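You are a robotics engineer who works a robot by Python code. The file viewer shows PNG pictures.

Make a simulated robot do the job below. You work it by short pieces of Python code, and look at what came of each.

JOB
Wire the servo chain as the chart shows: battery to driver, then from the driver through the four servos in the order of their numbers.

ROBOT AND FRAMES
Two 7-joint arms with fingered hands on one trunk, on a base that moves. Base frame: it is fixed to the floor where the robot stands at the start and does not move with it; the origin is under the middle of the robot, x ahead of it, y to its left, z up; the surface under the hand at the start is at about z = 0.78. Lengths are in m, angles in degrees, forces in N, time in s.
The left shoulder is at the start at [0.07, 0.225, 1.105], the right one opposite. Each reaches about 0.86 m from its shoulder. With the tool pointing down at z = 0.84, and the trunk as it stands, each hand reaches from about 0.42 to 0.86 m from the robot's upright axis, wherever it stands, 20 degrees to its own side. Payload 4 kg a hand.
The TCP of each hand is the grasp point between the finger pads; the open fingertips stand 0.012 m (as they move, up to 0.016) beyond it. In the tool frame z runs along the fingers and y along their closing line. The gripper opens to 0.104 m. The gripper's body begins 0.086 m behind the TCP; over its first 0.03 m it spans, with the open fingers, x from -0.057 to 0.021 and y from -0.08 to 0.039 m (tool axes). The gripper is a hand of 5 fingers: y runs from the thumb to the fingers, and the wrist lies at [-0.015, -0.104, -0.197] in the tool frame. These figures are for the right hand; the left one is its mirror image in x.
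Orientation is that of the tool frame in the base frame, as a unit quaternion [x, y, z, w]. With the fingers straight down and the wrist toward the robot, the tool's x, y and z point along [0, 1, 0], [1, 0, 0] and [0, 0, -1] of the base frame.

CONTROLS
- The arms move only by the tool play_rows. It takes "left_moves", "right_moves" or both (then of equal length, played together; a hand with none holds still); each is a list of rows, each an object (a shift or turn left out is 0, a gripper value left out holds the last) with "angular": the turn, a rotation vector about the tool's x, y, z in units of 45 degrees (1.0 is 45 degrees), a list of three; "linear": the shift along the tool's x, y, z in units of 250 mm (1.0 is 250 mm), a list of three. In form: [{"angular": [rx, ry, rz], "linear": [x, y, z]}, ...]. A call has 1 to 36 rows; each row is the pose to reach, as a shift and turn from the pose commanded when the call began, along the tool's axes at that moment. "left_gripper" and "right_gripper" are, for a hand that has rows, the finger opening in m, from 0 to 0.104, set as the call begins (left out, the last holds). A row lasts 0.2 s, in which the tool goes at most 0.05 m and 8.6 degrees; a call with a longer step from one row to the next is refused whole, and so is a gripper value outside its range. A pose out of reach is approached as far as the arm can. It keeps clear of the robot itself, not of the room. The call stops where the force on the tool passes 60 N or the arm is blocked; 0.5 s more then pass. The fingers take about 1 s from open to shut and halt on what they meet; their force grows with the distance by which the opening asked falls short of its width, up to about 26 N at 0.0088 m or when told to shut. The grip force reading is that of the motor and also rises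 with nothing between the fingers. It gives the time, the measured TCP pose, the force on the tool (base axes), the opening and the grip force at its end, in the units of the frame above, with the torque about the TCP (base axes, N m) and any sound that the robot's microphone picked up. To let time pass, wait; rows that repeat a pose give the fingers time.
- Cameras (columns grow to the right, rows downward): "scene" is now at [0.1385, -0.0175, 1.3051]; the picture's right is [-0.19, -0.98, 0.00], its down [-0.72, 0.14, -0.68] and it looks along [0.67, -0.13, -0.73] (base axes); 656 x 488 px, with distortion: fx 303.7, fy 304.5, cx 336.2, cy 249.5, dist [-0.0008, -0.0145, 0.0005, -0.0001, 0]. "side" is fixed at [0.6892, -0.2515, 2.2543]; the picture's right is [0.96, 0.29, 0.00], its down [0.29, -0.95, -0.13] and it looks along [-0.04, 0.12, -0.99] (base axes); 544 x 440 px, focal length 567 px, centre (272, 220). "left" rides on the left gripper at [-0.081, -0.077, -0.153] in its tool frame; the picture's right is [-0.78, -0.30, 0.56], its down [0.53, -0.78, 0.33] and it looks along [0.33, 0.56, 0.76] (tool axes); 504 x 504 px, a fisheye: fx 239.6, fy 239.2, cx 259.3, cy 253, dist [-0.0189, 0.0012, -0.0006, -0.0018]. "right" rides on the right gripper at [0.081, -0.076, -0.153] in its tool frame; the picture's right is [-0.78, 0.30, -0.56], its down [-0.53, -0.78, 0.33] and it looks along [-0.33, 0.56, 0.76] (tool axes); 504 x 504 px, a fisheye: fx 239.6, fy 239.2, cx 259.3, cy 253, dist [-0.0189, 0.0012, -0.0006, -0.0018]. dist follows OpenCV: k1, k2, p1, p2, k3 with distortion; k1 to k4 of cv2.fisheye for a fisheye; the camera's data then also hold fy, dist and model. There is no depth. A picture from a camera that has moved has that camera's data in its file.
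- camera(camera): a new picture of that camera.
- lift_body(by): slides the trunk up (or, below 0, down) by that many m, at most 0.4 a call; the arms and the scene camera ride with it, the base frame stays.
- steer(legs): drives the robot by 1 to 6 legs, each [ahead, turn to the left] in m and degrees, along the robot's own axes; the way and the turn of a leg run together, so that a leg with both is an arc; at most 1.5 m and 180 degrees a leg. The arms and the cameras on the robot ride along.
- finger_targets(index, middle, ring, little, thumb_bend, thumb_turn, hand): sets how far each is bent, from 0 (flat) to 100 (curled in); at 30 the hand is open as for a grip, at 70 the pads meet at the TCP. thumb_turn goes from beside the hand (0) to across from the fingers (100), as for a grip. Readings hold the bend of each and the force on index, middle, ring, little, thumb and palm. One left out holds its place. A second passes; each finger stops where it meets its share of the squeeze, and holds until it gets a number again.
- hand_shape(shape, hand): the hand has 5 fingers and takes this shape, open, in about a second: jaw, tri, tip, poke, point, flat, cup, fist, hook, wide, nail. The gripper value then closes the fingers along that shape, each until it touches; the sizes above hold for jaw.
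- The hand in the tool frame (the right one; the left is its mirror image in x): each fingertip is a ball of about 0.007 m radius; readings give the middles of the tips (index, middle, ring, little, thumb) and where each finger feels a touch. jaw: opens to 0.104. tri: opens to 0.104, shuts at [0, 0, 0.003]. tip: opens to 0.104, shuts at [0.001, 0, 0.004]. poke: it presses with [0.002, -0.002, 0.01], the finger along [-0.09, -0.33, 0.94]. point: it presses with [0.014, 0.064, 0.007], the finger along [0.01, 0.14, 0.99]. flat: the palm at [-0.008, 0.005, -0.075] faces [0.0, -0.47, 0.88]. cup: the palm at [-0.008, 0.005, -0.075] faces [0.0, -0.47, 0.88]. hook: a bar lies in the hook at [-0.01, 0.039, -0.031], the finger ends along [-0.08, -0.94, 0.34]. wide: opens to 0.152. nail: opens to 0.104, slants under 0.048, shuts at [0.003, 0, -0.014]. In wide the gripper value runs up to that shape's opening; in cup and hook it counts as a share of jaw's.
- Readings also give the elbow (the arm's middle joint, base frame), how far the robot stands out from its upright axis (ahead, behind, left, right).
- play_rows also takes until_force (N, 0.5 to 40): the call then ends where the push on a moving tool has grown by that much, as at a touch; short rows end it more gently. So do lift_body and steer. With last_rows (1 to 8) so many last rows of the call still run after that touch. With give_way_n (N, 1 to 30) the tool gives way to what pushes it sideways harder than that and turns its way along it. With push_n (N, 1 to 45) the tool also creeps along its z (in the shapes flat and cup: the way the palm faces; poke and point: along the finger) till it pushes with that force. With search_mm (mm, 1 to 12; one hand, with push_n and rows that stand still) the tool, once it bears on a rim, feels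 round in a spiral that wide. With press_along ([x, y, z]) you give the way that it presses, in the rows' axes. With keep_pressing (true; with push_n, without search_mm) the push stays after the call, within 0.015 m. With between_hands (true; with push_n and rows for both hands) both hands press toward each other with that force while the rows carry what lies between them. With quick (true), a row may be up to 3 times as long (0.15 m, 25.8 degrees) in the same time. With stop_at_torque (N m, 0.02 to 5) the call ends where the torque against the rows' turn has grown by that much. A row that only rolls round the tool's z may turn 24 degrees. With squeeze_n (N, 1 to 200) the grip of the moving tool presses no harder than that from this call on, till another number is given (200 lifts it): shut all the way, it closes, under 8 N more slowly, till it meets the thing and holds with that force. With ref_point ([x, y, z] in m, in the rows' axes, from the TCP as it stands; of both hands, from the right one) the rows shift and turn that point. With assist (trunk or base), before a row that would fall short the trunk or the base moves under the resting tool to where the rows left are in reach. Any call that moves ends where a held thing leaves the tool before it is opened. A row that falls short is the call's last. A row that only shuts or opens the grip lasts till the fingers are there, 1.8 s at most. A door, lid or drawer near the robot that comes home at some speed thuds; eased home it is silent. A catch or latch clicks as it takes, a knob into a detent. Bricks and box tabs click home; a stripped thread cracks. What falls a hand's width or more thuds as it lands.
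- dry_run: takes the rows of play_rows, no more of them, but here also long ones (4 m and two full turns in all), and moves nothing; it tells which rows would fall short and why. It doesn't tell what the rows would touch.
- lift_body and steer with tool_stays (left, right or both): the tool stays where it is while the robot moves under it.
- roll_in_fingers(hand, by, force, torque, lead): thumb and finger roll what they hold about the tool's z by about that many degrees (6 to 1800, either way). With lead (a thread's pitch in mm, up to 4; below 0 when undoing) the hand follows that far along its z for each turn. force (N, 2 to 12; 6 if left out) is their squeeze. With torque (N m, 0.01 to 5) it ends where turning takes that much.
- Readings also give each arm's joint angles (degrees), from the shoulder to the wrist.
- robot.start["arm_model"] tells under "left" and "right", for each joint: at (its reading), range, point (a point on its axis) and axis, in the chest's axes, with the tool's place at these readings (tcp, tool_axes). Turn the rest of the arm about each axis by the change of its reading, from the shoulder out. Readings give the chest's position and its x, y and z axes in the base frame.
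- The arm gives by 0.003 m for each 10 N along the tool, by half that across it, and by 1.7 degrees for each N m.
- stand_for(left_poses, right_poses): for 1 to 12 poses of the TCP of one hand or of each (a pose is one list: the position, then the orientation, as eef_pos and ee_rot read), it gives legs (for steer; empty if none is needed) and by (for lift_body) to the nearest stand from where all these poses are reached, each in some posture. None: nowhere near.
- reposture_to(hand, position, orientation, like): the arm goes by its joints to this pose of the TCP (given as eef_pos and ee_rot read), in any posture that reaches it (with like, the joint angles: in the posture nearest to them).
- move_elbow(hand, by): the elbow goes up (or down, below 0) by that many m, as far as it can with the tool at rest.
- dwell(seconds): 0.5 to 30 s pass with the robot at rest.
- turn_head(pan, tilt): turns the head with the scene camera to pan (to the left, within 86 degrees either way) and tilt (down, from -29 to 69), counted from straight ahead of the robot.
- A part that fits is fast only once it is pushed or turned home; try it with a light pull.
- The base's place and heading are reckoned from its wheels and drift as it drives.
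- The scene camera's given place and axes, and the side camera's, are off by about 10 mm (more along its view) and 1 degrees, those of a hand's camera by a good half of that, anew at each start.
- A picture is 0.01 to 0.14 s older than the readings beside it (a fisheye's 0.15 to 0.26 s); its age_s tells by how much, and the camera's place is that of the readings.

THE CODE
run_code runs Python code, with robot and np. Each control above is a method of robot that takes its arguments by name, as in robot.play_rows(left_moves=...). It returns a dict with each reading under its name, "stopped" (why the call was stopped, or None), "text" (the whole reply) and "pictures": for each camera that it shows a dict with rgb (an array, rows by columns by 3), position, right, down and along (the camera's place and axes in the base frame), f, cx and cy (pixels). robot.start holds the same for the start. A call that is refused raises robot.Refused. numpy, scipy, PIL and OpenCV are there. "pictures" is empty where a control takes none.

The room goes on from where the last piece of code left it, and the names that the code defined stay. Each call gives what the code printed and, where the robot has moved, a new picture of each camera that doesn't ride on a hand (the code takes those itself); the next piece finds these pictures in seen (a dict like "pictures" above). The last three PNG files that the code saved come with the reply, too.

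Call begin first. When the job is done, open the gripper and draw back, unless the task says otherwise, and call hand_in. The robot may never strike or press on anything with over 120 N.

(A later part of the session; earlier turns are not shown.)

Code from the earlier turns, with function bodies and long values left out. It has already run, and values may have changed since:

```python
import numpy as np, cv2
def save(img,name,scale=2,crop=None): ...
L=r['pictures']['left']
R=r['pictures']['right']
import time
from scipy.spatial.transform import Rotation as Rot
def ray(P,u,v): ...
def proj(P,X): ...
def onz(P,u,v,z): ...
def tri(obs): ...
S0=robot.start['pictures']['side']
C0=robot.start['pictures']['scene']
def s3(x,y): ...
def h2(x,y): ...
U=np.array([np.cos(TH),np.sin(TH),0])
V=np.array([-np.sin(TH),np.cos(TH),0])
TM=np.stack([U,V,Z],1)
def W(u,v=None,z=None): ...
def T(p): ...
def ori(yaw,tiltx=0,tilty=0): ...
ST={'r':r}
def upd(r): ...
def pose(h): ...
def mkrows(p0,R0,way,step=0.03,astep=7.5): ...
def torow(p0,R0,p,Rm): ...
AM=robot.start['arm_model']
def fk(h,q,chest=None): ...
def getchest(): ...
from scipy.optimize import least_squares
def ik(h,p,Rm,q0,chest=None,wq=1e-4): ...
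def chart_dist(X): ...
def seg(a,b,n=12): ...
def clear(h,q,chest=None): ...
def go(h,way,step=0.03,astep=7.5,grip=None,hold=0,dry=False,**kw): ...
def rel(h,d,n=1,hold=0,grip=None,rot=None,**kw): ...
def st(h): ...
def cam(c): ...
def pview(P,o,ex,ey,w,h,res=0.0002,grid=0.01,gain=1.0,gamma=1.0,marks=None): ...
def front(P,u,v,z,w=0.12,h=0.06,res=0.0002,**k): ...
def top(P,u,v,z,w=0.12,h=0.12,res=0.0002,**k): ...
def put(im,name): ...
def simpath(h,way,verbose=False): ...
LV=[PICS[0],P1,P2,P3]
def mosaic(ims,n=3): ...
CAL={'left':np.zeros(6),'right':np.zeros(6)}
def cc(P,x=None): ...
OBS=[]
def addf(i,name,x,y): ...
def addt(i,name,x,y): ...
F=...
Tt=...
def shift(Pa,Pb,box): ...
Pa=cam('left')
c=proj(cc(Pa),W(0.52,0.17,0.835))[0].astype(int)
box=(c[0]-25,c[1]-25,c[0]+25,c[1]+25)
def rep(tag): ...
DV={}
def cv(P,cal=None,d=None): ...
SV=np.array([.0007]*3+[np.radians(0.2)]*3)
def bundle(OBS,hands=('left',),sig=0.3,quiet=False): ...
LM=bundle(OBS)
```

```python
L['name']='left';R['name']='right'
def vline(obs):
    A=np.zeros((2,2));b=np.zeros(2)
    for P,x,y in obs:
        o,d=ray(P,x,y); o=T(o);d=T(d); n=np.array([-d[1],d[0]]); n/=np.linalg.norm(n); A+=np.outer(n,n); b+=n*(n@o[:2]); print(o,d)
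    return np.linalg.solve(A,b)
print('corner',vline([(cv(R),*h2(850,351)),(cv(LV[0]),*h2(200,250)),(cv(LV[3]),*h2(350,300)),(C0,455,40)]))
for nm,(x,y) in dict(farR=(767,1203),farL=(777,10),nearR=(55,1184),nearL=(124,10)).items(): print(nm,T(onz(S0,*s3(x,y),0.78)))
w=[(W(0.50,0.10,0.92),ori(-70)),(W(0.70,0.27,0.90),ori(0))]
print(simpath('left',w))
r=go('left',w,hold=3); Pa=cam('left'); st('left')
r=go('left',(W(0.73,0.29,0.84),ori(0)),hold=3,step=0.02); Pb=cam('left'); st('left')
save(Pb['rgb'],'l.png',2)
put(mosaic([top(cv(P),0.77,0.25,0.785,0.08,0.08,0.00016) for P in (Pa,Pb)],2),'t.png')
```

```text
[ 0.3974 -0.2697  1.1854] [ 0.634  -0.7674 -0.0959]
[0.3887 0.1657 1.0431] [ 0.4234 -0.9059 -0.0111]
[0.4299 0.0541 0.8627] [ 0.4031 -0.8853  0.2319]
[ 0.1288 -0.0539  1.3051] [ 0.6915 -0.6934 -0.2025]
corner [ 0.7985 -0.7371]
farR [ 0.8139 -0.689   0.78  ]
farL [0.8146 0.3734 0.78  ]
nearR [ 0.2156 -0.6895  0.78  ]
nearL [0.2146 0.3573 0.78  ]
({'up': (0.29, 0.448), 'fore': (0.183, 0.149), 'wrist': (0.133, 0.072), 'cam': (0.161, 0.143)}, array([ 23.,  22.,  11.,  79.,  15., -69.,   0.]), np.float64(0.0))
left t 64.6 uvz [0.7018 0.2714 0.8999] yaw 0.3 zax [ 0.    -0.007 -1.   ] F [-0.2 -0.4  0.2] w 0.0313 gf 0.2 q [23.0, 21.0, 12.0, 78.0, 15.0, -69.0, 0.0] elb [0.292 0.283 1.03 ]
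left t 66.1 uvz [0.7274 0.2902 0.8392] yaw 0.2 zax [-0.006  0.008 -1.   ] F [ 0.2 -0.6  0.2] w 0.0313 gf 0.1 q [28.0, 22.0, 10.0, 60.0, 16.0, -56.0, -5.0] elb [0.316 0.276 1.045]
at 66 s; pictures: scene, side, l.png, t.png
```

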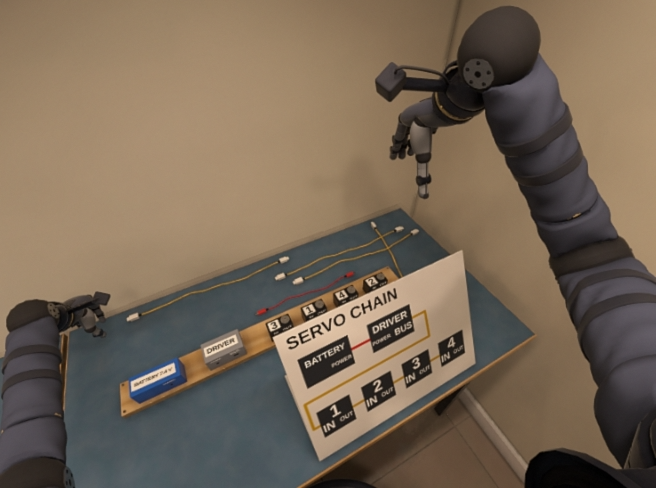

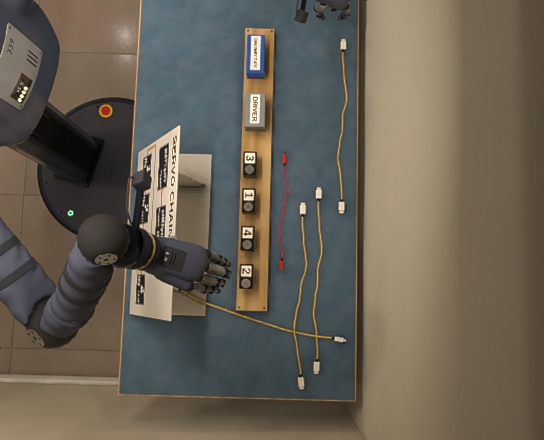

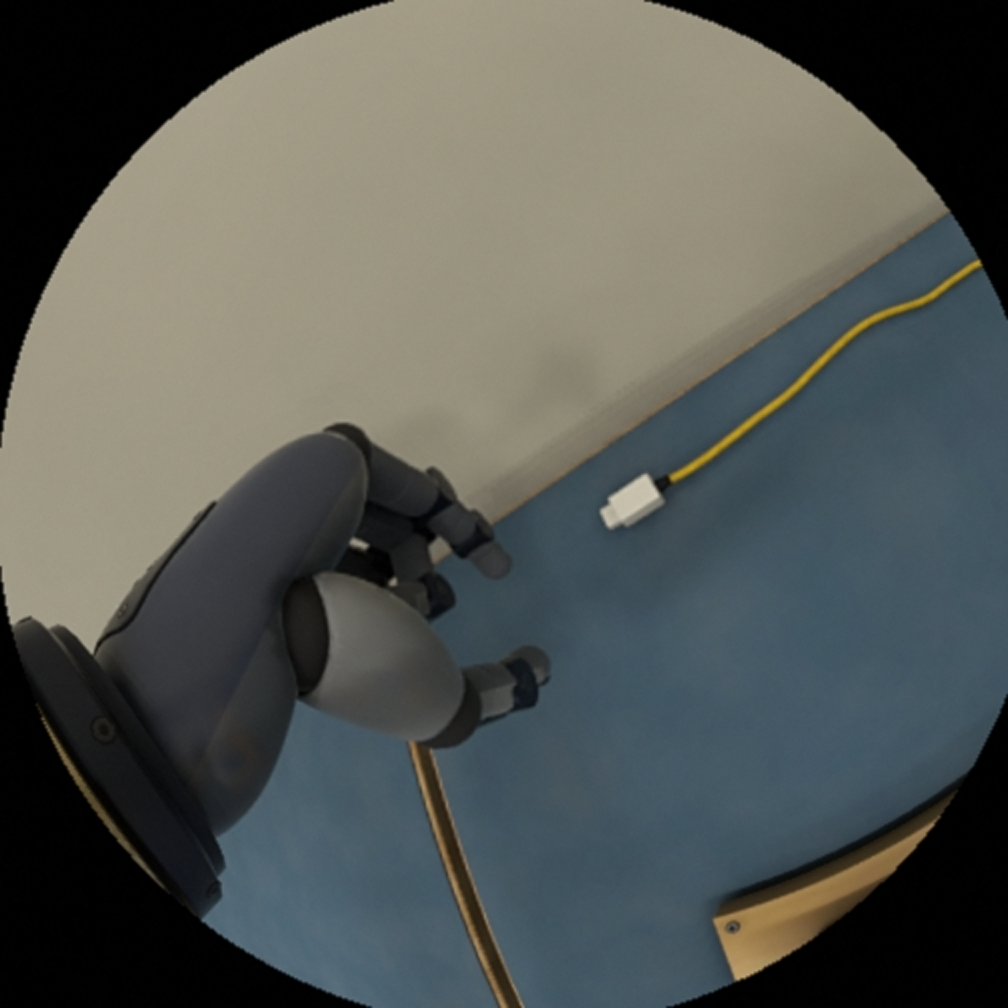

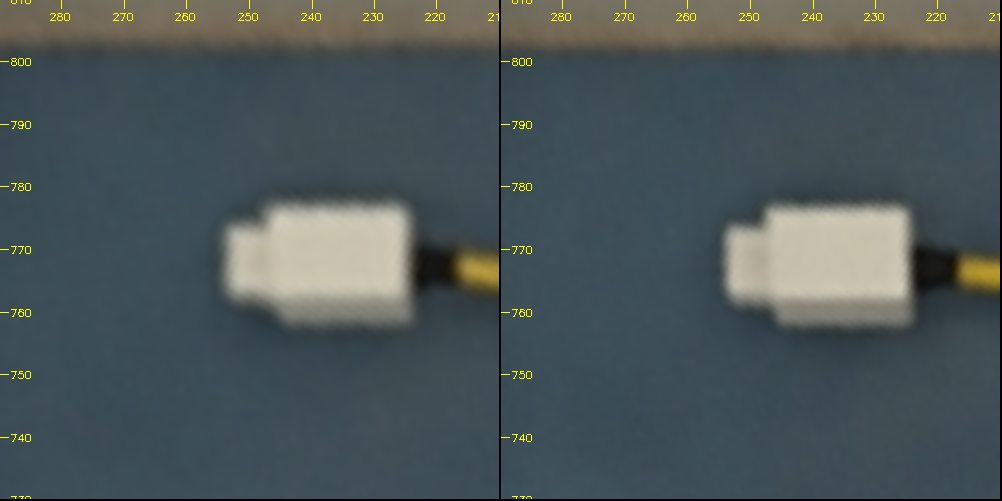

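```python
def chestat(u,v,head,z):
    return W(u,v,z),Rot.from_euler('z',head+15.5,degrees=True).as_matrix()
def ik_elb(h,p,Rm,q0,chest,ez):
    rg=np.array(AM[h]['range']); q0=np.clip(np.array(q0,float),rg[:,0]+3.1,rg[:,1]-3.1)
    def f(q):
        pp,RR,pts,_=fk(h,q,chest)
        return np.r_[(pp-p)*10,Rot.from_matrix(RR.T@Rm).as_rotvec(),0.3*(pts[3][2]-ez)]
    s=least_squares(f,q0,bounds=(rg[:,0]+3,rg[:,1]-3),max_nfev=30)
    e=f(s.x); return s.x,np.linalg.norm(e[:3])/10,np.degrees(np.linalg.norm(e[3:6]))
t0=time.time()
for h,yaw,vs in [('right',90,[0.057,-0.187,-0.41]),('left',-90,[-0.12,-0.217])]:
  for v in vs:
    for (bu,bv,hd) in [(0,0,-15.5),(0.03,0,0),(0.03,-0.15,0)]:
      for cz in [1.30,1.42]:
        ch=chestat(bu,bv,hd,cz); out=[]
        q=[20,40,-30,80,70,-70,-70]
        for ez in [1.1,1.2,1.3,1.4]:
            q,ep,ea=ik_elb(h,W(0.48,v,0.825),ori(yaw),q,ch,ez)
            if ep<0.002 and ea<1: out.append((round(fk(h,q,ch)[2][3][2],2),clear(h,q,ch)['fore'][0]))
        print(h,v,(bu,bv,hd),cz,[(float(a),b) for a,b in out])
print(time.time()-t0)
```

```text
right 0.057 (0, 0, -15.5) 1.3 [(1.1, -0.042), (1.17, -0.005), (1.22, 0.013), (1.22, 0.013)]
right 0.057 (0, 0, -15.5) 1.42 []
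right 0.057 (0.03, 0, 0) 1.3 [(1.1, -0.025), (1.2, 0.033), (1.26, 0.044), (1.26, 0.044)]
right 0.057 (0.03, 0, 0) 1.42 [(1.14, -0.023), (1.19, 0.006), (1.26, 0.034), (1.26, 0.036)]
right 0.057 (0.03, -0.15, 0) 1.3 [(1.1, -0.022), (1.18, 0.024), (1.23, 0.035), (1.23, 0.035)]
right 0.057 (0.03, -0.15, 0) 1.42 []
right -0.187 (0, 0, -15.5) 1.3 [(1.1, -0.047), (1.19, -0.012), (1.24, 0.01), (1.24, 0.01)]
right -0.187 (0, 0, -15.5) 1.42 [(1.17, -0.023), (1.19, -0.014), (1.24, 0.004), (1.24, 0.005)]
right -0.187 (0.03, 0, 0) 1.3 [(1.1, -0.043), (1.2, 0.001), (1.26, 0.028), (1.27, 0.03)]
right -0.187 (0.03, 0, 0) 1.42 [(1.11, -0.046), (1.15, -0.033), (1.21, -0.003), (1.28, 0.028)]
right -0.187 (0.03, -0.15, 0) 1.3 [(1.1, -0.035), (1.2, 0.024), (1.26, 0.042), (1.27, 0.042)]
right -0.187 (0.03, -0.15, 0) 1.42 [(1.13, -0.033), (1.17, -0.011), (1.25, 0.03), (1.27, 0.036)]
right -0.41 (0, 0, -15.5) 1.3 [(1.1, -0.044), (1.16, -0.028), (1.2, -0.011), (1.2, -0.01)]
right -0.41 (0, 0, -15.5) 1.42 []
right -0.41 (0.03, 0, 0) 1.3 [(1.1, -0.043), (1.18, -0.012), (1.25, 0.013), (1.25, 0.013)]
right -0.41 (0.03, 0, 0) 1.42 [(1.18, -0.016), (1.19, -0.01), (1.24, 0.009), (1.25, 0.012)]
right -0.41 (0.03, -0.15, 0) 1.3 [(1.1, 0.009), (1.19, 0.025), (1.27, 0.039), (1.27, 0.039)]
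right -0.41 (0.03, -0.15, 0) 1.42 [(1.12, -0.038), (1.16, -0.008), (1.25, 0.024), (1.28, 0.034)]
left -0.12 (0, 0, -15.5) 1.3 [(1.1, 0.067), (1.2, 0.067), (1.26, 0.067), (1.27, 0.066)]
left -0.12 (0, 0, -15.5) 1.42 [(1.13, 0.055), (1.16, 0.062), (1.23, 0.065), (1.26, 0.065)]
left -0.12 (0.03, 0, 0) 1.3 [(1.1, 0.067), (1.2, 0.067), (1.25, 0.067), (1.25, 0.066)]
left -0.12 (0.03, 0, 0) 1.42 [(1.15, 0.055), (1.2, 0.061), (1.25, 0.062), (1.25, 0.062)]
left -0.12 (0.03, -0.15, 0) 1.3 [(1.1, 0.062), (1.2, 0.066), (1.26, 0.065), (1.26, 0.065)]
left -0.12 (0.03, -0.15, 0) 1.42 [(1.13, 0.04), (1.16, 0.053), (1.23, 0.061), (1.27, 0.062)]
left -0.217 (0, 0, -15.5) 1.3 [(1.1, 0.03), (1.18, 0.042), (1.25, 0.046), (1.25, 0.045)]
left -0.217 (0, 0, -15.5) 1.42 [(1.16, 0.0), (1.18, 0.011), (1.24, 0.029), (1.24, 0.03)]
left -0.217 (0.03, 0, 0) 1.3 [(1.1, 0.019), (1.17, 0.03), (1.23, 0.034), (1.23, 0.034)]
left -0.217 (0.03, 0, 0) 1.42 []
left -0.217 (0.03, -0.15, 0) 1.3 [(1.1, 0.019), (1.2, 0.036), (1.26, 0.044), (1.26, 0.044)]
left -0.217 (0.03, -0.15, 0) 1.42 [(1.14, -0.018), (1.18, 0.006), (1.25, 0.033), (1.26, 0.035)]
18.52394700050354
at 66 s; pictures: none, as the robot has not moved
```

```python
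w=[(W(0.68,0.27,0.95),ori(0)),(W(0.52,0.15,1.10),ori(-60))]
print(simpath('left',w))
r=go('left',w,hold=3); Pa=cam('left'); st('left')
w=(W(0.40,0.17,1.08),ori(-110,-20,0)); print(simpath('left',w))
r=go('left',w,hold=3); Pb=cam('left'); st('left')
save(Pa['rgb'],'l0.png',2);save(Pb['rgb'],'l.png',2)
upd(robot.turn_head(pan=-40,tilt=35)); Pc=cam('scene'); save(Pc['rgb'],'c.png',1.5)
```

```text
({'up': (0.29, 0.437), 'fore': (0.293, 0.137), 'wrist': (0.266, 0.06), 'cam': (0.261, 0.131)}, array([  24.,   30.,   10.,  120.,   61., -111.,  -20.]), np.float64(0.0))
left t 69.6 uvz [0.5203 0.1508 1.099 ] yaw -60.5 zax [ 0.006 -0.003 -1.   ] F [-0.3 -0.3 -0.8] w 0.0313 gf 0.1 q [22.0, 42.0, 3.0, 120.0, 69.0, -99.0, -15.0] elb [0.296 0.384 1.087]
({'up': (0.365, 0.471), 'fore': (0.356, 0.272), 'wrist': (0.257, 0.254), 'cam': (0.308, 0.377)}, array([   6.,   36.,   20.,  116.,  106., -112.,  -57.]), np.float64(0.0))
left t 71.9 uvz [0.3995 0.1696 1.0802] yaw -109.8 zax [-0.119 -0.322 -0.939] F [0.2 0.3 1.2] w 0.0313 gf 0.1 q [1.0, 49.0, 15.0, 117.0, 113.0, -99.0, -62.0] elb [0.215 0.439 1.094]
at 73 s; pictures: scene, side, l0.png, l.png, c.png
```

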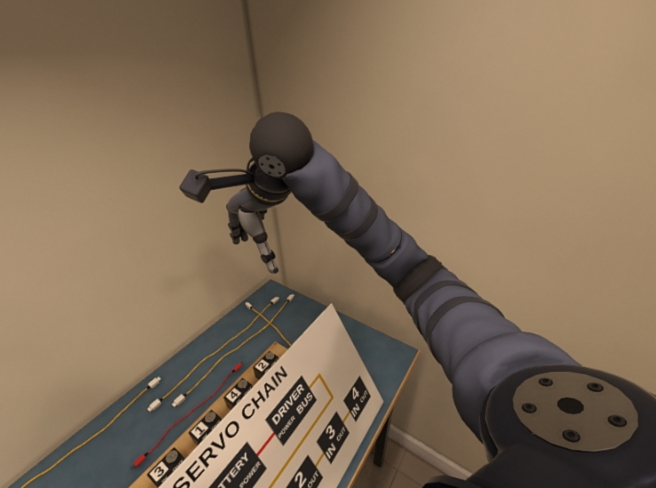

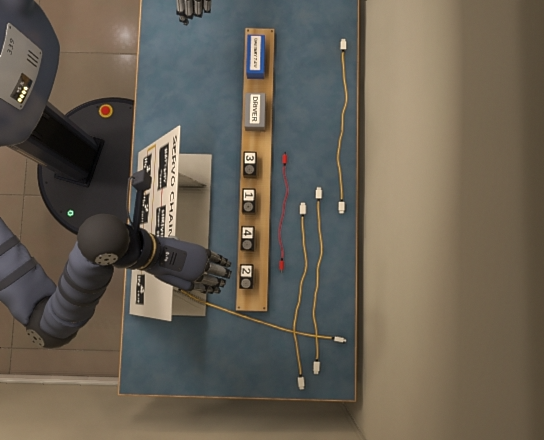

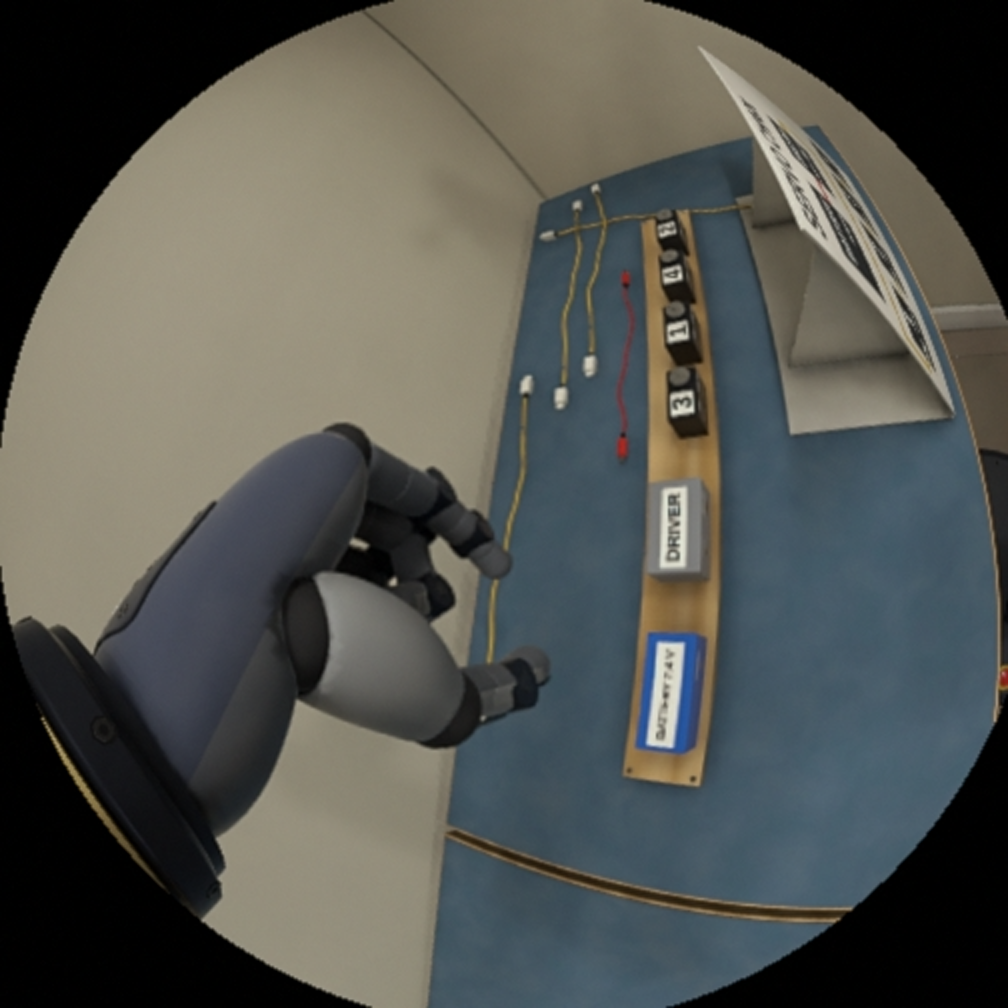

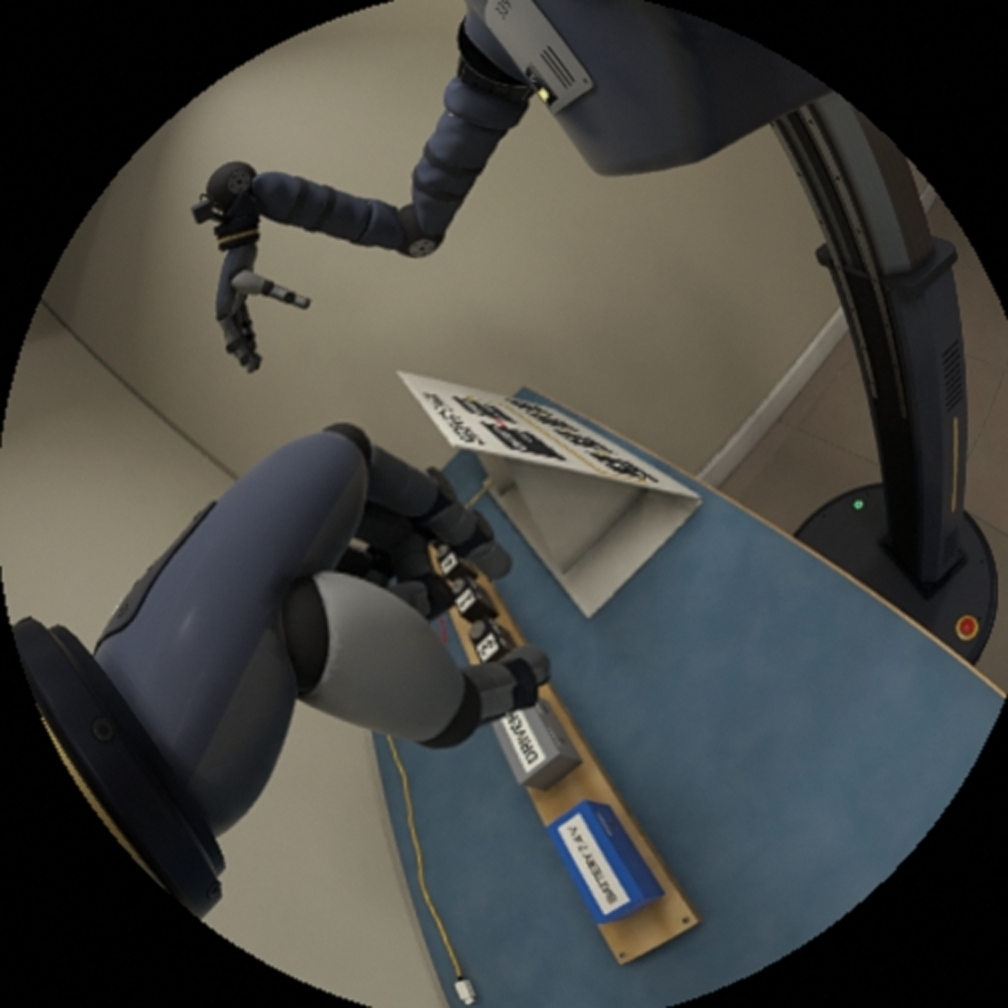

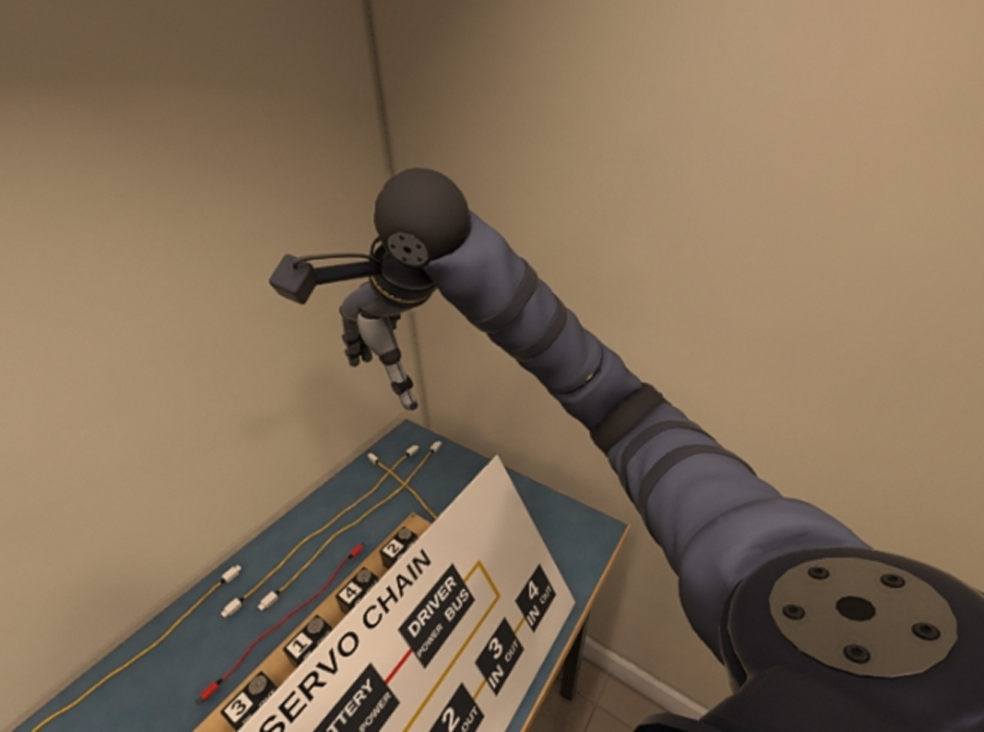

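```python
A_,B_,L0_=cv(Pa),cv(Pb),cv(LV[0])
for nm,o in dict(cTR=[(A_,*h2(698,45)),(B_,*h2(397,371)),(L0_,*h2(362,65)),(Pc,331,303),(cv(R),*h2(730,768))],cTL=[(A_,*h2(800,228)),(B_,*h2(452,446)),(C0,247,257)],
  bL=[(A_,*h2(790,434)),(B_,*h2(589,616)),(L0_,*h2(585,396))],cBL=[(A_,*h2(955,416)),(B_,*h2(703,498)),(L0_,*h2(784,261))],gus=[(A_,*h2(790,364)),(B_,*h2(560,574)),(L0_,*h2(555,325))],
  tabFR=[(A_,*h2(539,205)),(L0_,*h2(298,316)),(Pc,270,280)],tabNR=[(A_,*h2(817,125)),(B_,*h2(523,388)),(Pc,419,349)]).items():
    X,e=tri(o); print(nm,T(X),e)
print('corner',vline([(A_,*h2(366,13)),(A_,*h2(520,165)),(B_,*h2(45,302)),(B_,*h2(230,476)),(cv(R),*h2(850,351)),(Pc,384/1.5,130/1.5),(Pc,424/1.5,400/1.5),(C0,455,40)]))
print('skirting',T(onz(B_,*h2(800,385),0)),T(onz(B_,*h2(845,335),0)),T(onz(A_,*h2(970,328),0)),T(onz(Pc,620/1.5,680/1.5,0)))
o,d=ray(B_,*h2(840,330)); o=T(o);d=T(d); print('column front',o+d*(-0.05-o[1])/d[1])
o,d=ray(B_,*h2(600,175)); o=T(o);d=T(d); print('torso low',o+d*(0.0-o[1])/d[1])
# forearm radius
pts=fk('right',ST['r']['right_joint angles'])[2]; m=(pts[3]+pts[5])/2; print(proj(B_,m)*2,np.linalg.norm(m-B_['position']))
```

```text
cTR [ 0.3786 -0.4831  1.05  ] [0.0031, 0.0024, 0.0068, 0.0059, 0.0049]
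cTL [ 0.3819 -0.0679  1.047 ] [0.0024, 0.0005, 0.0027]
bL [ 0.4213 -0.0776  0.7756] [0.0004, 0.0013, 0.001]
cBL [ 0.2255 -0.0796  0.7738] [0.0016, 0.0012, 0.0017]
gus [ 0.4112 -0.1613  0.7814] [0.0029, 0.0037, 0.0019]
tabFR [ 0.783  -0.6559  0.7977] [0.0066, 0.0076, 0.0013]
tabNR [ 0.2175 -0.6862  0.7856] [0.0037, 0.0052, 0.0054]
[0.4134 0.168  1.2433] [ 0.3992 -0.9125  0.0894]
[0.4134 0.168  1.2433] [ 0.3683 -0.8585 -0.3569]
[0.3607 0.3024 1.193 ] [ 0.3442 -0.8105  0.4738]
[0.3607 0.3024 1.193 ] [ 0.3956 -0.9171 -0.0494]
[ 0.3974 -0.2697  1.1854] [ 0.634  -0.7674 -0.0959]
[ 0.1054 -0.0961  1.5253] [ 0.7355 -0.6676 -0.1155]
[ 0.1054 -0.0961  1.5253] [ 0.5814 -0.5388 -0.6096]
[ 0.1288 -0.0539  1.3051] [ 0.6915 -0.6934 -0.2025]
corner [ 0.8065 -0.742 ]
skirting [-0.6185 -0.7881  0.    ] [-0.9504 -0.7612  0.    ] [-0.2603 -0.784   0.    ] [ 0.154  -0.7771  0.    ]
column front [-0.0661 -0.05    0.8115]
torso low [0.1695 0.     1.1462]
[[331.8919 205.2895]] 0.7384457808588538
at 73 s; pictures: none, as the robot has not moved
```

```python
def chart_dist(X):
    X=np.atleast_2d(X)@TM
    a=np.array([0.226,0.78]); b=np.array([0.382,1.05]); d=b-a
    s=np.clip(((X[:,[0,2]]-a)@d)/(d@d),0,1); e=X[:,[0,2]]-a-s[:,None]*d
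    dv=np.maximum(0,np.maximum(X[:,1]+0.066,-0.487-X[:,1]))
    return np.sqrt((e**2).sum(1)+dv**2)
def clear(h,q,chest=None):
    p,Rt,pts,_=fk(h,q,chest); s=1 if h=='right' else -1
    cam=p+Rt@np.array([0.081*s,-0.076,-0.153])
    parts={'up':(seg(pts[1],pts[3]),0.055),'fore':(seg(pts[3],pts[5]),0.045),'wrist':(seg(pts[5],p+Rt@np.array([-0.015*s,-0.02,-0.10])),0.048),'cam':(cam[None],0.033)}
    out={}
    for k,(X,rad) in parts.items():
        out[k]=(round(float(chart_dist(X).min()-rad),3),round(float(min(0.825-(X@U).max(),(X@V).min()+0.78)-rad),3))
    return out
for h,yaw,vs in [('right',90,[0.057,-0.187,-0.41]),('left',-90,[0.16,-0.217])]:
  for v in vs:
    for (bu,bv,hd) in [(0.12,-0.12,0),(0.16,-0.12,0)]:
      for cz in [1.33,1.42]:
        ch=chestat(bu,bv,hd,cz); out=[]
        q=[20,40,-30,80,70,-70,-70]
        for ez in [1.1,1.2,1.3]:
            q,ep,ea=ik_elb(h,W(0.48,v,0.825),ori(yaw),q,ch,ez)
            if ep<0.002 and ea<1: out.append((round(float(fk(h,q,ch)[2][3][2]),2),clear(h,q,ch)['fore']))
        print(h,v,(bu,bv,hd),cz,out,q.round())
```

```text
right 0.057 (0.12, -0.12, 0) 1.33 [(1.1, (0.022, 0.285)), (1.2, (0.067, 0.285)), (1.27, (0.068, 0.283))] [  81.  -16. -144.   77.   21.   -4.   77.]
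right 0.057 (0.12, -0.12, 0) 1.42 [(1.13, (-0.006, 0.285)), (1.16, (0.031, 0.285)), (1.24, (0.061, 0.285))] [  58.  -11. -131.   56.   94.  -10.  -22.]
right 0.057 (0.16, -0.12, 0) 1.33 [(1.1, (0.052, 0.285)), (1.2, (0.072, 0.25)), (1.27, (0.072, 0.245))] [  81.  -17. -144.   84.    9.  -11.   90.]
right 0.057 (0.16, -0.12, 0) 1.42 [(1.11, (-0.014, 0.285)), (1.14, (0.027, 0.285)), (1.25, (0.069, 0.279))] [  61.  -13. -139.   64.   41.   -7.   39.]
right -0.187 (0.12, -0.12, 0) 1.33 [(1.1, (-0.023, 0.195)), (1.2, (0.05, 0.198)), (1.27, (0.068, 0.262))] [  82.   25. -144.  101.  -13.   -2.   79.]
right -0.187 (0.12, -0.12, 0) 1.42 [(1.1, (-0.032, 0.285)), (1.14, (-0.016, 0.248)), (1.23, (0.048, 0.228))] [  49.   33. -108.   84.   88.  -19.  -50.]
right -0.187 (0.16, -0.12, 0) 1.33 [(1.1, (-0.017, 0.183)), (1.19, (0.058, 0.188)), (1.26, (0.071, 0.251))] [  81.   27. -144.  108.   -7.   -9.   70.]
right -0.187 (0.16, -0.12, 0) 1.42 [(1.1, (-0.034, 0.285)), (1.17, (0.013, 0.213)), (1.23, (0.057, 0.219))] [  49.   34. -113.   90.   71.  -15.  -32.]
right -0.41 (0.12, -0.12, 0) 1.33 [(1.1, (0.007, 0.153)), (1.18, (0.033, 0.102)), (1.26, (0.054, 0.103))] [  70.   63. -124.   94.  136.  -29. -103.]
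right -0.41 (0.12, -0.12, 0) 1.42 [(1.13, (-0.019, 0.22)), (1.18, (0.012, 0.17)), (1.25, (0.041, 0.131))] [  31.   55.  -80.   76.  117.  -40. -103.]
right -0.41 (0.16, -0.12, 0) 1.33 [(1.1, (0.007, 0.154)), (1.19, (0.038, 0.092)), (1.24, (0.053, 0.085))] [  49.   71. -100.  101.  117.  -32.  -92.]
right -0.41 (0.16, -0.12, 0) 1.42 [(1.15, (-0.003, 0.198)), (1.2, (0.025, 0.144)), (1.25, (0.045, 0.118))] [  23.   59.  -74.   83.  113.  -37. -101.]
left 0.16 (0.12, -0.12, 0) 1.33 [(1.1, (0.304, 0.285)), (1.18, (0.305, 0.285)), (1.27, (0.305, 0.285))] [  72.   62. -126.   95.  137.  -27. -103.]
left 0.16 (0.12, -0.12, 0) 1.42 [(1.12, (0.278, 0.285)), (1.18, (0.303, 0.285)), (1.23, (0.305, 0.285))] [ 27.  54. -73.  77. 111. -42. -99.]
left 0.16 (0.16, -0.12, 0) 1.33 [(1.1, (0.304, 0.285)), (1.2, (0.305, 0.285)), (1.25, (0.305, 0.285))] [  58.   69. -112.  101.  120.  -28.  -93.]
left 0.16 (0.16, -0.12, 0) 1.42 [(1.15, (0.296, 0.285)), (1.2, (0.305, 0.285)), (1.26, (0.305, 0.285))] [  29.   59.  -82.   84.  116.  -34. -101.]
left -0.217 (0.12, -0.12, 0) 1.33 [(1.1, (0.052, 0.285)), (1.2, (0.067, 0.285)), (1.27, (0.07, 0.267))] [  83.   -4. -144.   89.   -7.   -7.   95.]
left -0.217 (0.12, -0.12, 0) 1.42 [(1.11, (0.017, 0.285)), (1.17, (0.046, 0.285)), (1.24, (0.064, 0.285))] [  60.    2. -129.   70.   75.   -9.   -9.]
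left -0.217 (0.16, -0.12, 0) 1.33 [(1.1, (0.062, 0.285)), (1.2, (0.071, 0.248)), (1.27, (0.071, 0.228))] [  82.   -4. -144.   95.   -3.  -14.   92.]
left -0.217 (0.16, -0.12, 0) 1.42 [(1.1, (0.017, 0.285)), (1.17, (0.058, 0.285)), (1.27, (0.071, 0.256))] [  66.   -4. -144.   77.  -13.   -9.   93.]
at 73 s; pictures: none, as the robot has not moved
```

```python
upd(robot.hand_shape(shape='tip',hand='right'))
upd(robot.play_rows(right_moves=[{}]*4,right_gripper=0.03))
w=(np.array([0.50,0.235,1.20]),ori(-35)); print(simpath('left',w))
r=go('left',w,hold=1); st('left')
r=upd(robot.lift_body(by=0.03))
r=upd(robot.steer(legs=[[0,-27.2],[0.177,0],[0,42.7]]))
print(r['robot x, y, heading'],T(r['chest position']),r['stands out']); st('left'); st('right')
upd(robot.turn_head(pan=0,tilt=55))
```

```text
({'up': (0.359, 0.388), 'fore': (0.361, 0.312), 'wrist': (0.262, 0.24), 'cam': (0.303, 0.356)}, array([  52.,   44.,  -20.,  120.,   61., -105.,   25.]), np.float64(0.0))
left t 79.5 uvz [0.5447 0.0925 1.1995] yaw -35.1 zax [ 0.  0. -1.] F [0.1 0.7 0. ] w 0.0313 gf 0.1 q [55.0, 48.0, -25.0, 120.0, 64.0, -101.0, 27.0] elb [0.379 0.38  1.19 ]
[0.161, -0.0848, 16.4] [ 0.1319 -0.1214  1.3314] [0.579, 0.27, 0.547, 0.497]
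left t 86.1 uvz [0.6282 0.1205 1.2295] yaw -18.5 zax [ 0.003  0.004 -1.   ] F [-0.5 -0.4 -0.1] w 0.0313 gf 0.0 q [56.0, 48.0, -26.0, 120.0, 64.0, -101.0, 28.0] elb [0.389 0.35  1.218]
right t 86.1 uvz [ 0.6655 -0.3487  1.2613] yaw 0.9 zax [ 0.  0. -1.] F [ 0.7  0.5 -0.2] w 0.0303 gf 0.1 q [62.0, 37.0, -26.0, 115.0, 49.0, -116.0, 39.0] elb [ 0.452 -0.534  1.225]
at 88 s; pictures: scene, side
```

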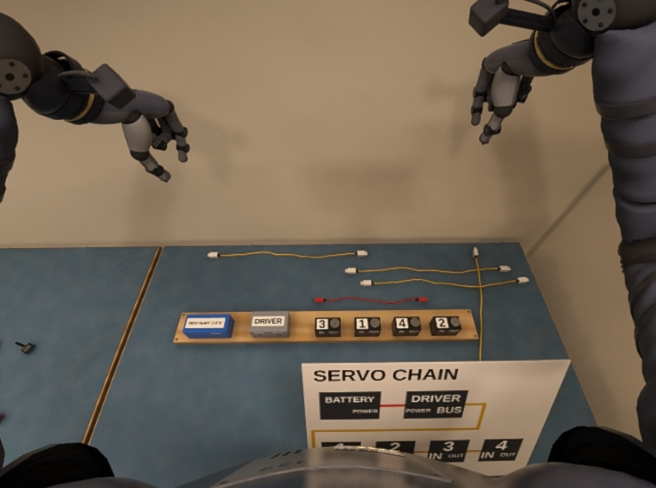

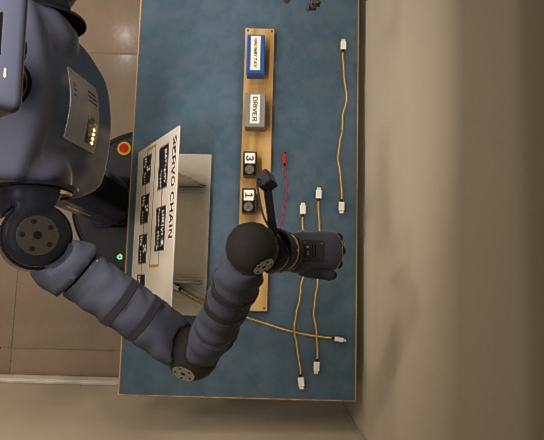

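```python
def minclear(c): return min(min(v) for v in c.values())
def elbow(h,z=1.25):
    dz=z-ST['r'][h+'_elbow'][2]
    if abs(dz)>0.01: upd(robot.move_elbow(hand=h,by=float(dz)))
def sgo(h,way,thr=0.02,seglen=0.08,segang=30,hold=2,step=0.025,astep=7,grip=None,**kw):
    if isinstance(way,tuple): way=[way]
    p0,R0=pose(h)
    way=[(np.array(p,float),R0 if Rm is None else Rm) for p,Rm in way]
    segs=mkrows(p0,R0,way,seglen,segang); pa,Ra=p0,R0
    for k,(p,Rm) in enumerate(segs):
        for att in range(2):
            q,ep,ea=ik(h,p,Rm,ST['r'][h+'_joint angles']); c=clear(h,q)
            if minclear(c)>=thr+(0.015 if att==0 and c['fore'][0]<thr+0.015 else 0): break
            if att==0: elbow(h,1.28)
        if minclear(c)<thr or ep>0.003:
            print('ABORT before',T(p),c,ep); return False
        rows=mkrows(pa,Ra,[(p,Rm)],step,astep)
        if k==len(segs)-1: rows+=[rows[-1]]*hold
        a={h+'_moves':[torow(pa,Ra,*x) for x in rows]}
        if grip is not None: a[h+'_gripper']=grip; grip=None
        r=upd(robot.play_rows(**a,**kw))
        if r.get('stopped'): return False
        pa,Ra=p,Rm
        pm,Rmm=pose(h)
        if np.linalg.norm(pm-p)>0.006: print('off by',T(pm-p)); return False
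    return True
def stc(h): st(h); print('   ',clear(h,ST['r'][h+'_joint angles']))
NV=[]
for u,v,z,a,b,c in [(0.58,0.12,0.96,-30,0,0),(0.55,0.12,0.92,-60,0,40),(0.52,0.05,0.90,-90,0,30)]:
    ok=sgo('left',(W(u,v,z),ori(a,b,c)),hold=3); stc('left')
    if not ok: break
    NV.append(cam('left'))
elbow('left',1.25); stc('left')
for u,v,z,a,b,c in [(0.51,-0.08,0.90,-90,0,0),(0.51,-0.17,0.88,-90,0,0)]:
    ok=sgo('left',(W(u,v,z),ori(a,b,c)),hold=3); stc('left')
    if not ok: break
    NV.append(cam('left'))
save(NV[-1]['rgb'],'l.png',2)
```

```text
left t 91.8 uvz [0.5765 0.1214 0.9593] yaw -29.8 zax [-0.003  0.001 -1.   ] F [-1.1  0.1  0.1] w 0.0313 gf 0.1 q [11.0, 56.0, -30.0, 120.0, 46.0, -58.0, 12.0] elb [0.245 0.372 1.149]
    {'up': (0.32, 0.523), 'fore': (0.251, 0.285), 'wrist': (0.232, 0.209), 'cam': (0.157, 0.32)}
left t 94.5 uvz [0.5522 0.1186 0.92  ] yaw -60.3 zax [ 0.557  0.317 -0.767] F [-0.2  0.3  0. ] w 0.0313 gf 0.1 q [-5.0, 57.0, -38.0, 126.0, 0.0, -40.0, -4.0] elb [0.194 0.373 1.143]
    {'up': (0.323, 0.572), 'fore': (0.177, 0.38), 'wrist': (0.16, 0.281), 'cam': (0.141, 0.417)}
left t 96.9 uvz [0.5198 0.0503 0.9001] yaw -89.7 zax [ 0.502  0.007 -0.865] F [-0.9  0.2 -0.1] w 0.0313 gf 0.0 q [24.0, 64.0, -67.0, 121.0, 43.0, -26.0, -40.0] elb [0.265 0.39  1.187]
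    {'up': (0.323, 0.505), 'fore': (0.184, 0.347), 'wrist': (0.132, 0.295), 'cam': (0.161, 0.419)}
left t 98.4 uvz [0.5218 0.0503 0.8996] yaw -89.6 zax [ 0.505  0.005 -0.863] F [ 0.2  0.4 -0.4] w 0.0313 gf 0.1 q [58.0, 64.0, -108.0, 121.0, 16.0, -18.0, -2.0] elb [0.328 0.396 1.244]
    {'up': (0.323, 0.442), 'fore': (0.183, 0.346), 'wrist': (0.131, 0.293), 'cam': (0.159, 0.418)}
left t 100.9 uvz [ 0.5086 -0.079   0.9019] yaw -90.3 zax [-0.004  0.001 -1.   ] F [-0.1 -0.1  0.2] w 0.0313 gf 0.1 q [86.0, 30.0, -131.0, 108.0, 83.0, -14.0, -16.0] elb [0.489 0.256 1.304]
    {'up': (0.307, 0.281), 'fore': (0.132, 0.254), 'wrist': (0.1, 0.251), 'cam': (0.046, 0.362)}
ABORT before [ 0.5093 -0.1245  0.891 ] {'up': (0.289, 0.28), 'fore': (0.11, 0.255), 'wrist': (0.095, 0.252), 'cam': (0.017, 0.363)} 8.6033008205854e-07
left t 101.8 uvz [ 0.5089 -0.0794  0.9017] yaw -90.3 zax [-0.004  0.003 -1.   ] F [0.1 0.2 0.3] w 0.0313 gf 0.1 q [81.0, 33.0, -125.0, 108.0, 82.0, -20.0, -19.0] elb [0.475 0.272 1.28 ]
    {'up': (0.306, 0.293), 'fore': (0.133, 0.254), 'wrist': (0.1, 0.251), 'cam': (0.047, 0.363)}
at 102 s; pictures: scene, side, l.png
```

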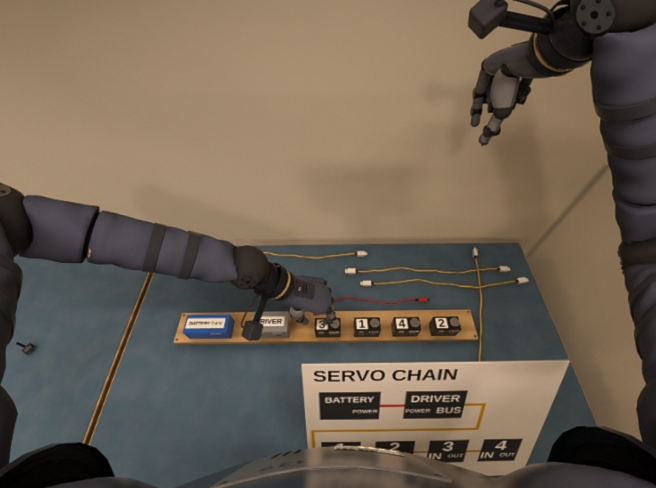

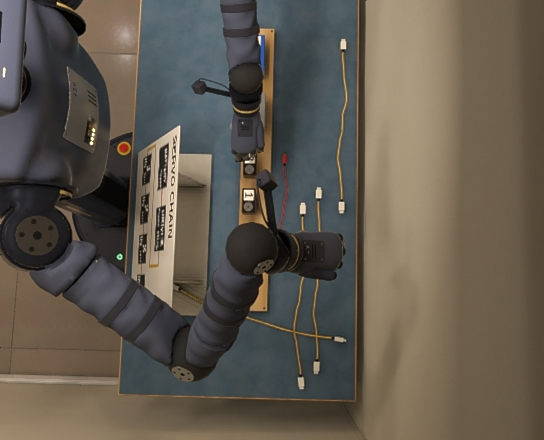

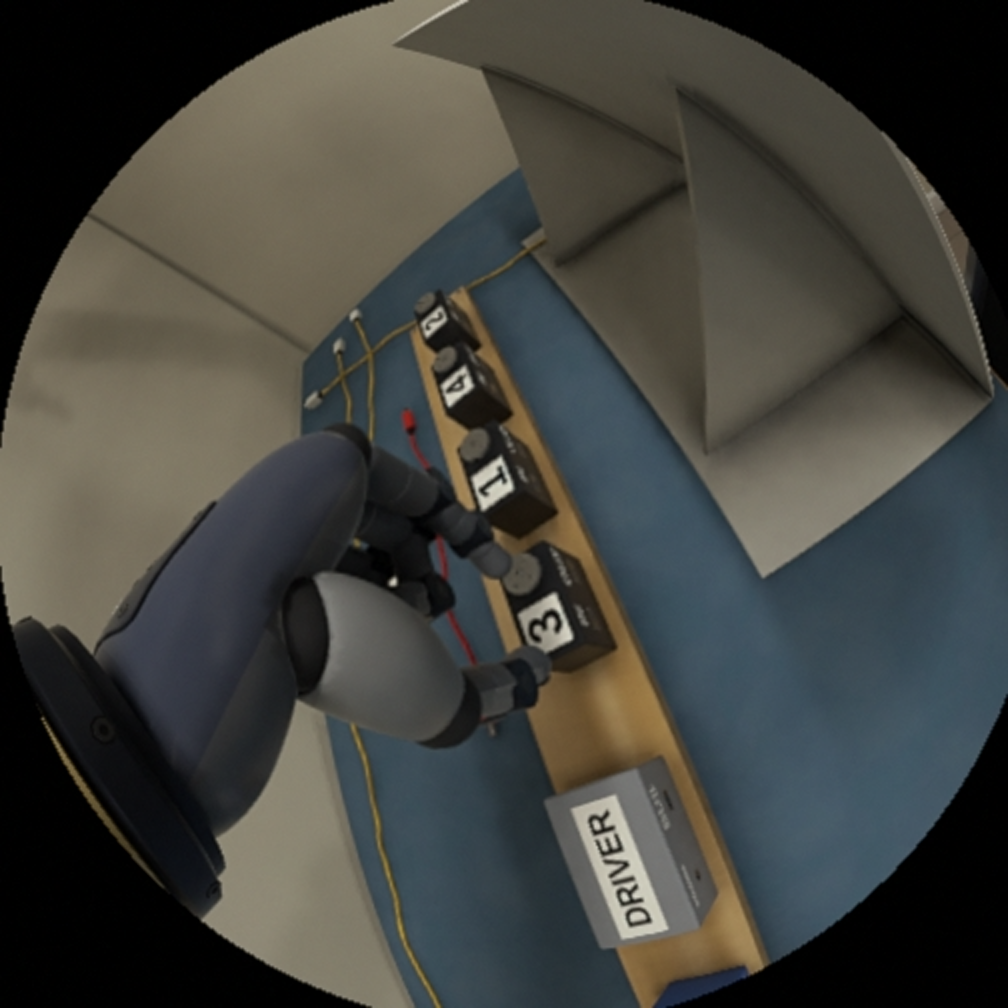

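```python
def elbow(h,z=1.25,only_up=True):
    dz=z-ST['r'][h+'_elbow'][2]
    if dz>0.01 or (not only_up and abs(dz)>0.01): upd(robot.move_elbow(hand=h,by=float(dz)))
for u,v,z,a,b,c in [(0.535,-0.12,0.90,-90,0,0),(0.54,-0.21,0.90,-90,0,0),(0.60,-0.10,0.92,-50,0,0),(0.62,-0.03,0.92,-10,0,0),(0.60,0.15,0.98,-30,0,0)]:
    ok=sgo('left',(W(u,v,z),ori(a,b,c)),hold=3); stc('left')
    if not ok: break
    NV.append(cam('left'))
RV=[]
ok=sgo('right',(W(0.64,-0.33,1.12),ori(20))); stc('right')
elbow('right',1.28); stc('right')
RV.append(cam('right'))
save(RV[-1]['rgb'],'r.png',2)
```

```text
left t 103.0 uvz [ 0.5344 -0.1206  0.9016] yaw -89.9 zax [-0.004 -0.001 -1.   ] F [ 0.4  0.5 -0.4] w 0.0313 gf 0.1 q [80.0, 26.0, -121.0, 100.0, 86.0, -21.0, -20.0] elb [0.492 0.235 1.268]
    {'up': (0.293, 0.275), 'fore': (0.138, 0.229), 'wrist': (0.121, 0.226), 'cam': (0.043, 0.337)}
left t 105.3 uvz [ 0.5375 -0.2104  0.9028] yaw -89.9 zax [ 0.006 -0.003 -1.   ] F [ 0.1 -0.4 -0.4] w 0.0313 gf 0.0 q [78.0, 12.0, -118.0, 92.0, 80.0, -24.0, -8.0] elb [0.516 0.161 1.254]
    {'up': (0.255, 0.257), 'fore': (0.131, 0.228), 'wrist': (0.122, 0.225), 'cam': (0.041, 0.336)}
left t 107.7 uvz [ 0.6029 -0.0991  0.9154] yaw -50.1 zax [-0.002 -0.002 -1.   ] F [-0.2 -0.9  0. ] w 0.0313 gf 0.0 q [68.0, 33.0, -102.0, 104.0, 40.0, -40.0, 41.0] elb [0.459 0.27  1.218]
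    {'up': (0.286, 0.31), 'fore': (0.14, 0.233), 'wrist': (0.137, 0.176), 'cam': (0.078, 0.3)}
left t 110.1 uvz [ 0.6201 -0.0305  0.9206] yaw -10.2 zax [-0.006 -0.001 -1.   ] F [-0.6 -0.   0.7] w 0.0313 gf 0.2 q [58.0, 37.0, -92.0, 110.0, 22.0, -67.0, 76.0] elb [0.427 0.29  1.186]
    {'up': (0.288, 0.342), 'fore': (0.123, 0.26), 'wrist': (0.12, 0.174), 'cam': (0.118, 0.261)}
left t 113.4 uvz [0.5995 0.1494 0.9802] yaw -29.8 zax [ 0.007  0.003 -1.   ] F [ 0.7 -0.3  0.5] w 0.0313 gf 0.0 q [71.0, 72.0, -98.0, 117.0, 54.0, -36.0, 29.0] elb [0.305 0.412 1.288]
    {'up': (0.322, 0.464), 'fore': (0.291, 0.264), 'wrist': (0.269, 0.187), 'cam': (0.197, 0.299)}
right t 115.7 uvz [ 0.6374 -0.3306  1.1201] yaw 19.7 zax [-0.004 -0.002 -1.   ] F [ 0.1  0.1 -0.2] w 0.0303 gf 0.1 q [40.0, 50.0, -32.0, 123.0, 52.0, -87.0, 29.0] elb [ 0.365 -0.59   1.179]
    {'up': (0.108, 0.136), 'fore': (0.116, 0.146), 'wrist': (0.247, 0.153), 'cam': (0.24, 0.253)}
right t 117.1 uvz [ 0.6376 -0.3306  1.12  ] yaw 20.1 zax [-0.004 -0.002 -1.   ] F [-0.3  0.5  0.4] w 0.0303 gf 0.1 q [68.0, 63.0, -67.0, 122.0, 60.0, -69.0, 40.0] elb [ 0.362 -0.63   1.278]
    {'up': (0.203, 0.094), 'fore': (0.207, 0.104), 'wrist': (0.247, 0.152), 'cam': (0.24, 0.252)}
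at 117 s; pictures: scene, side, r.png
```

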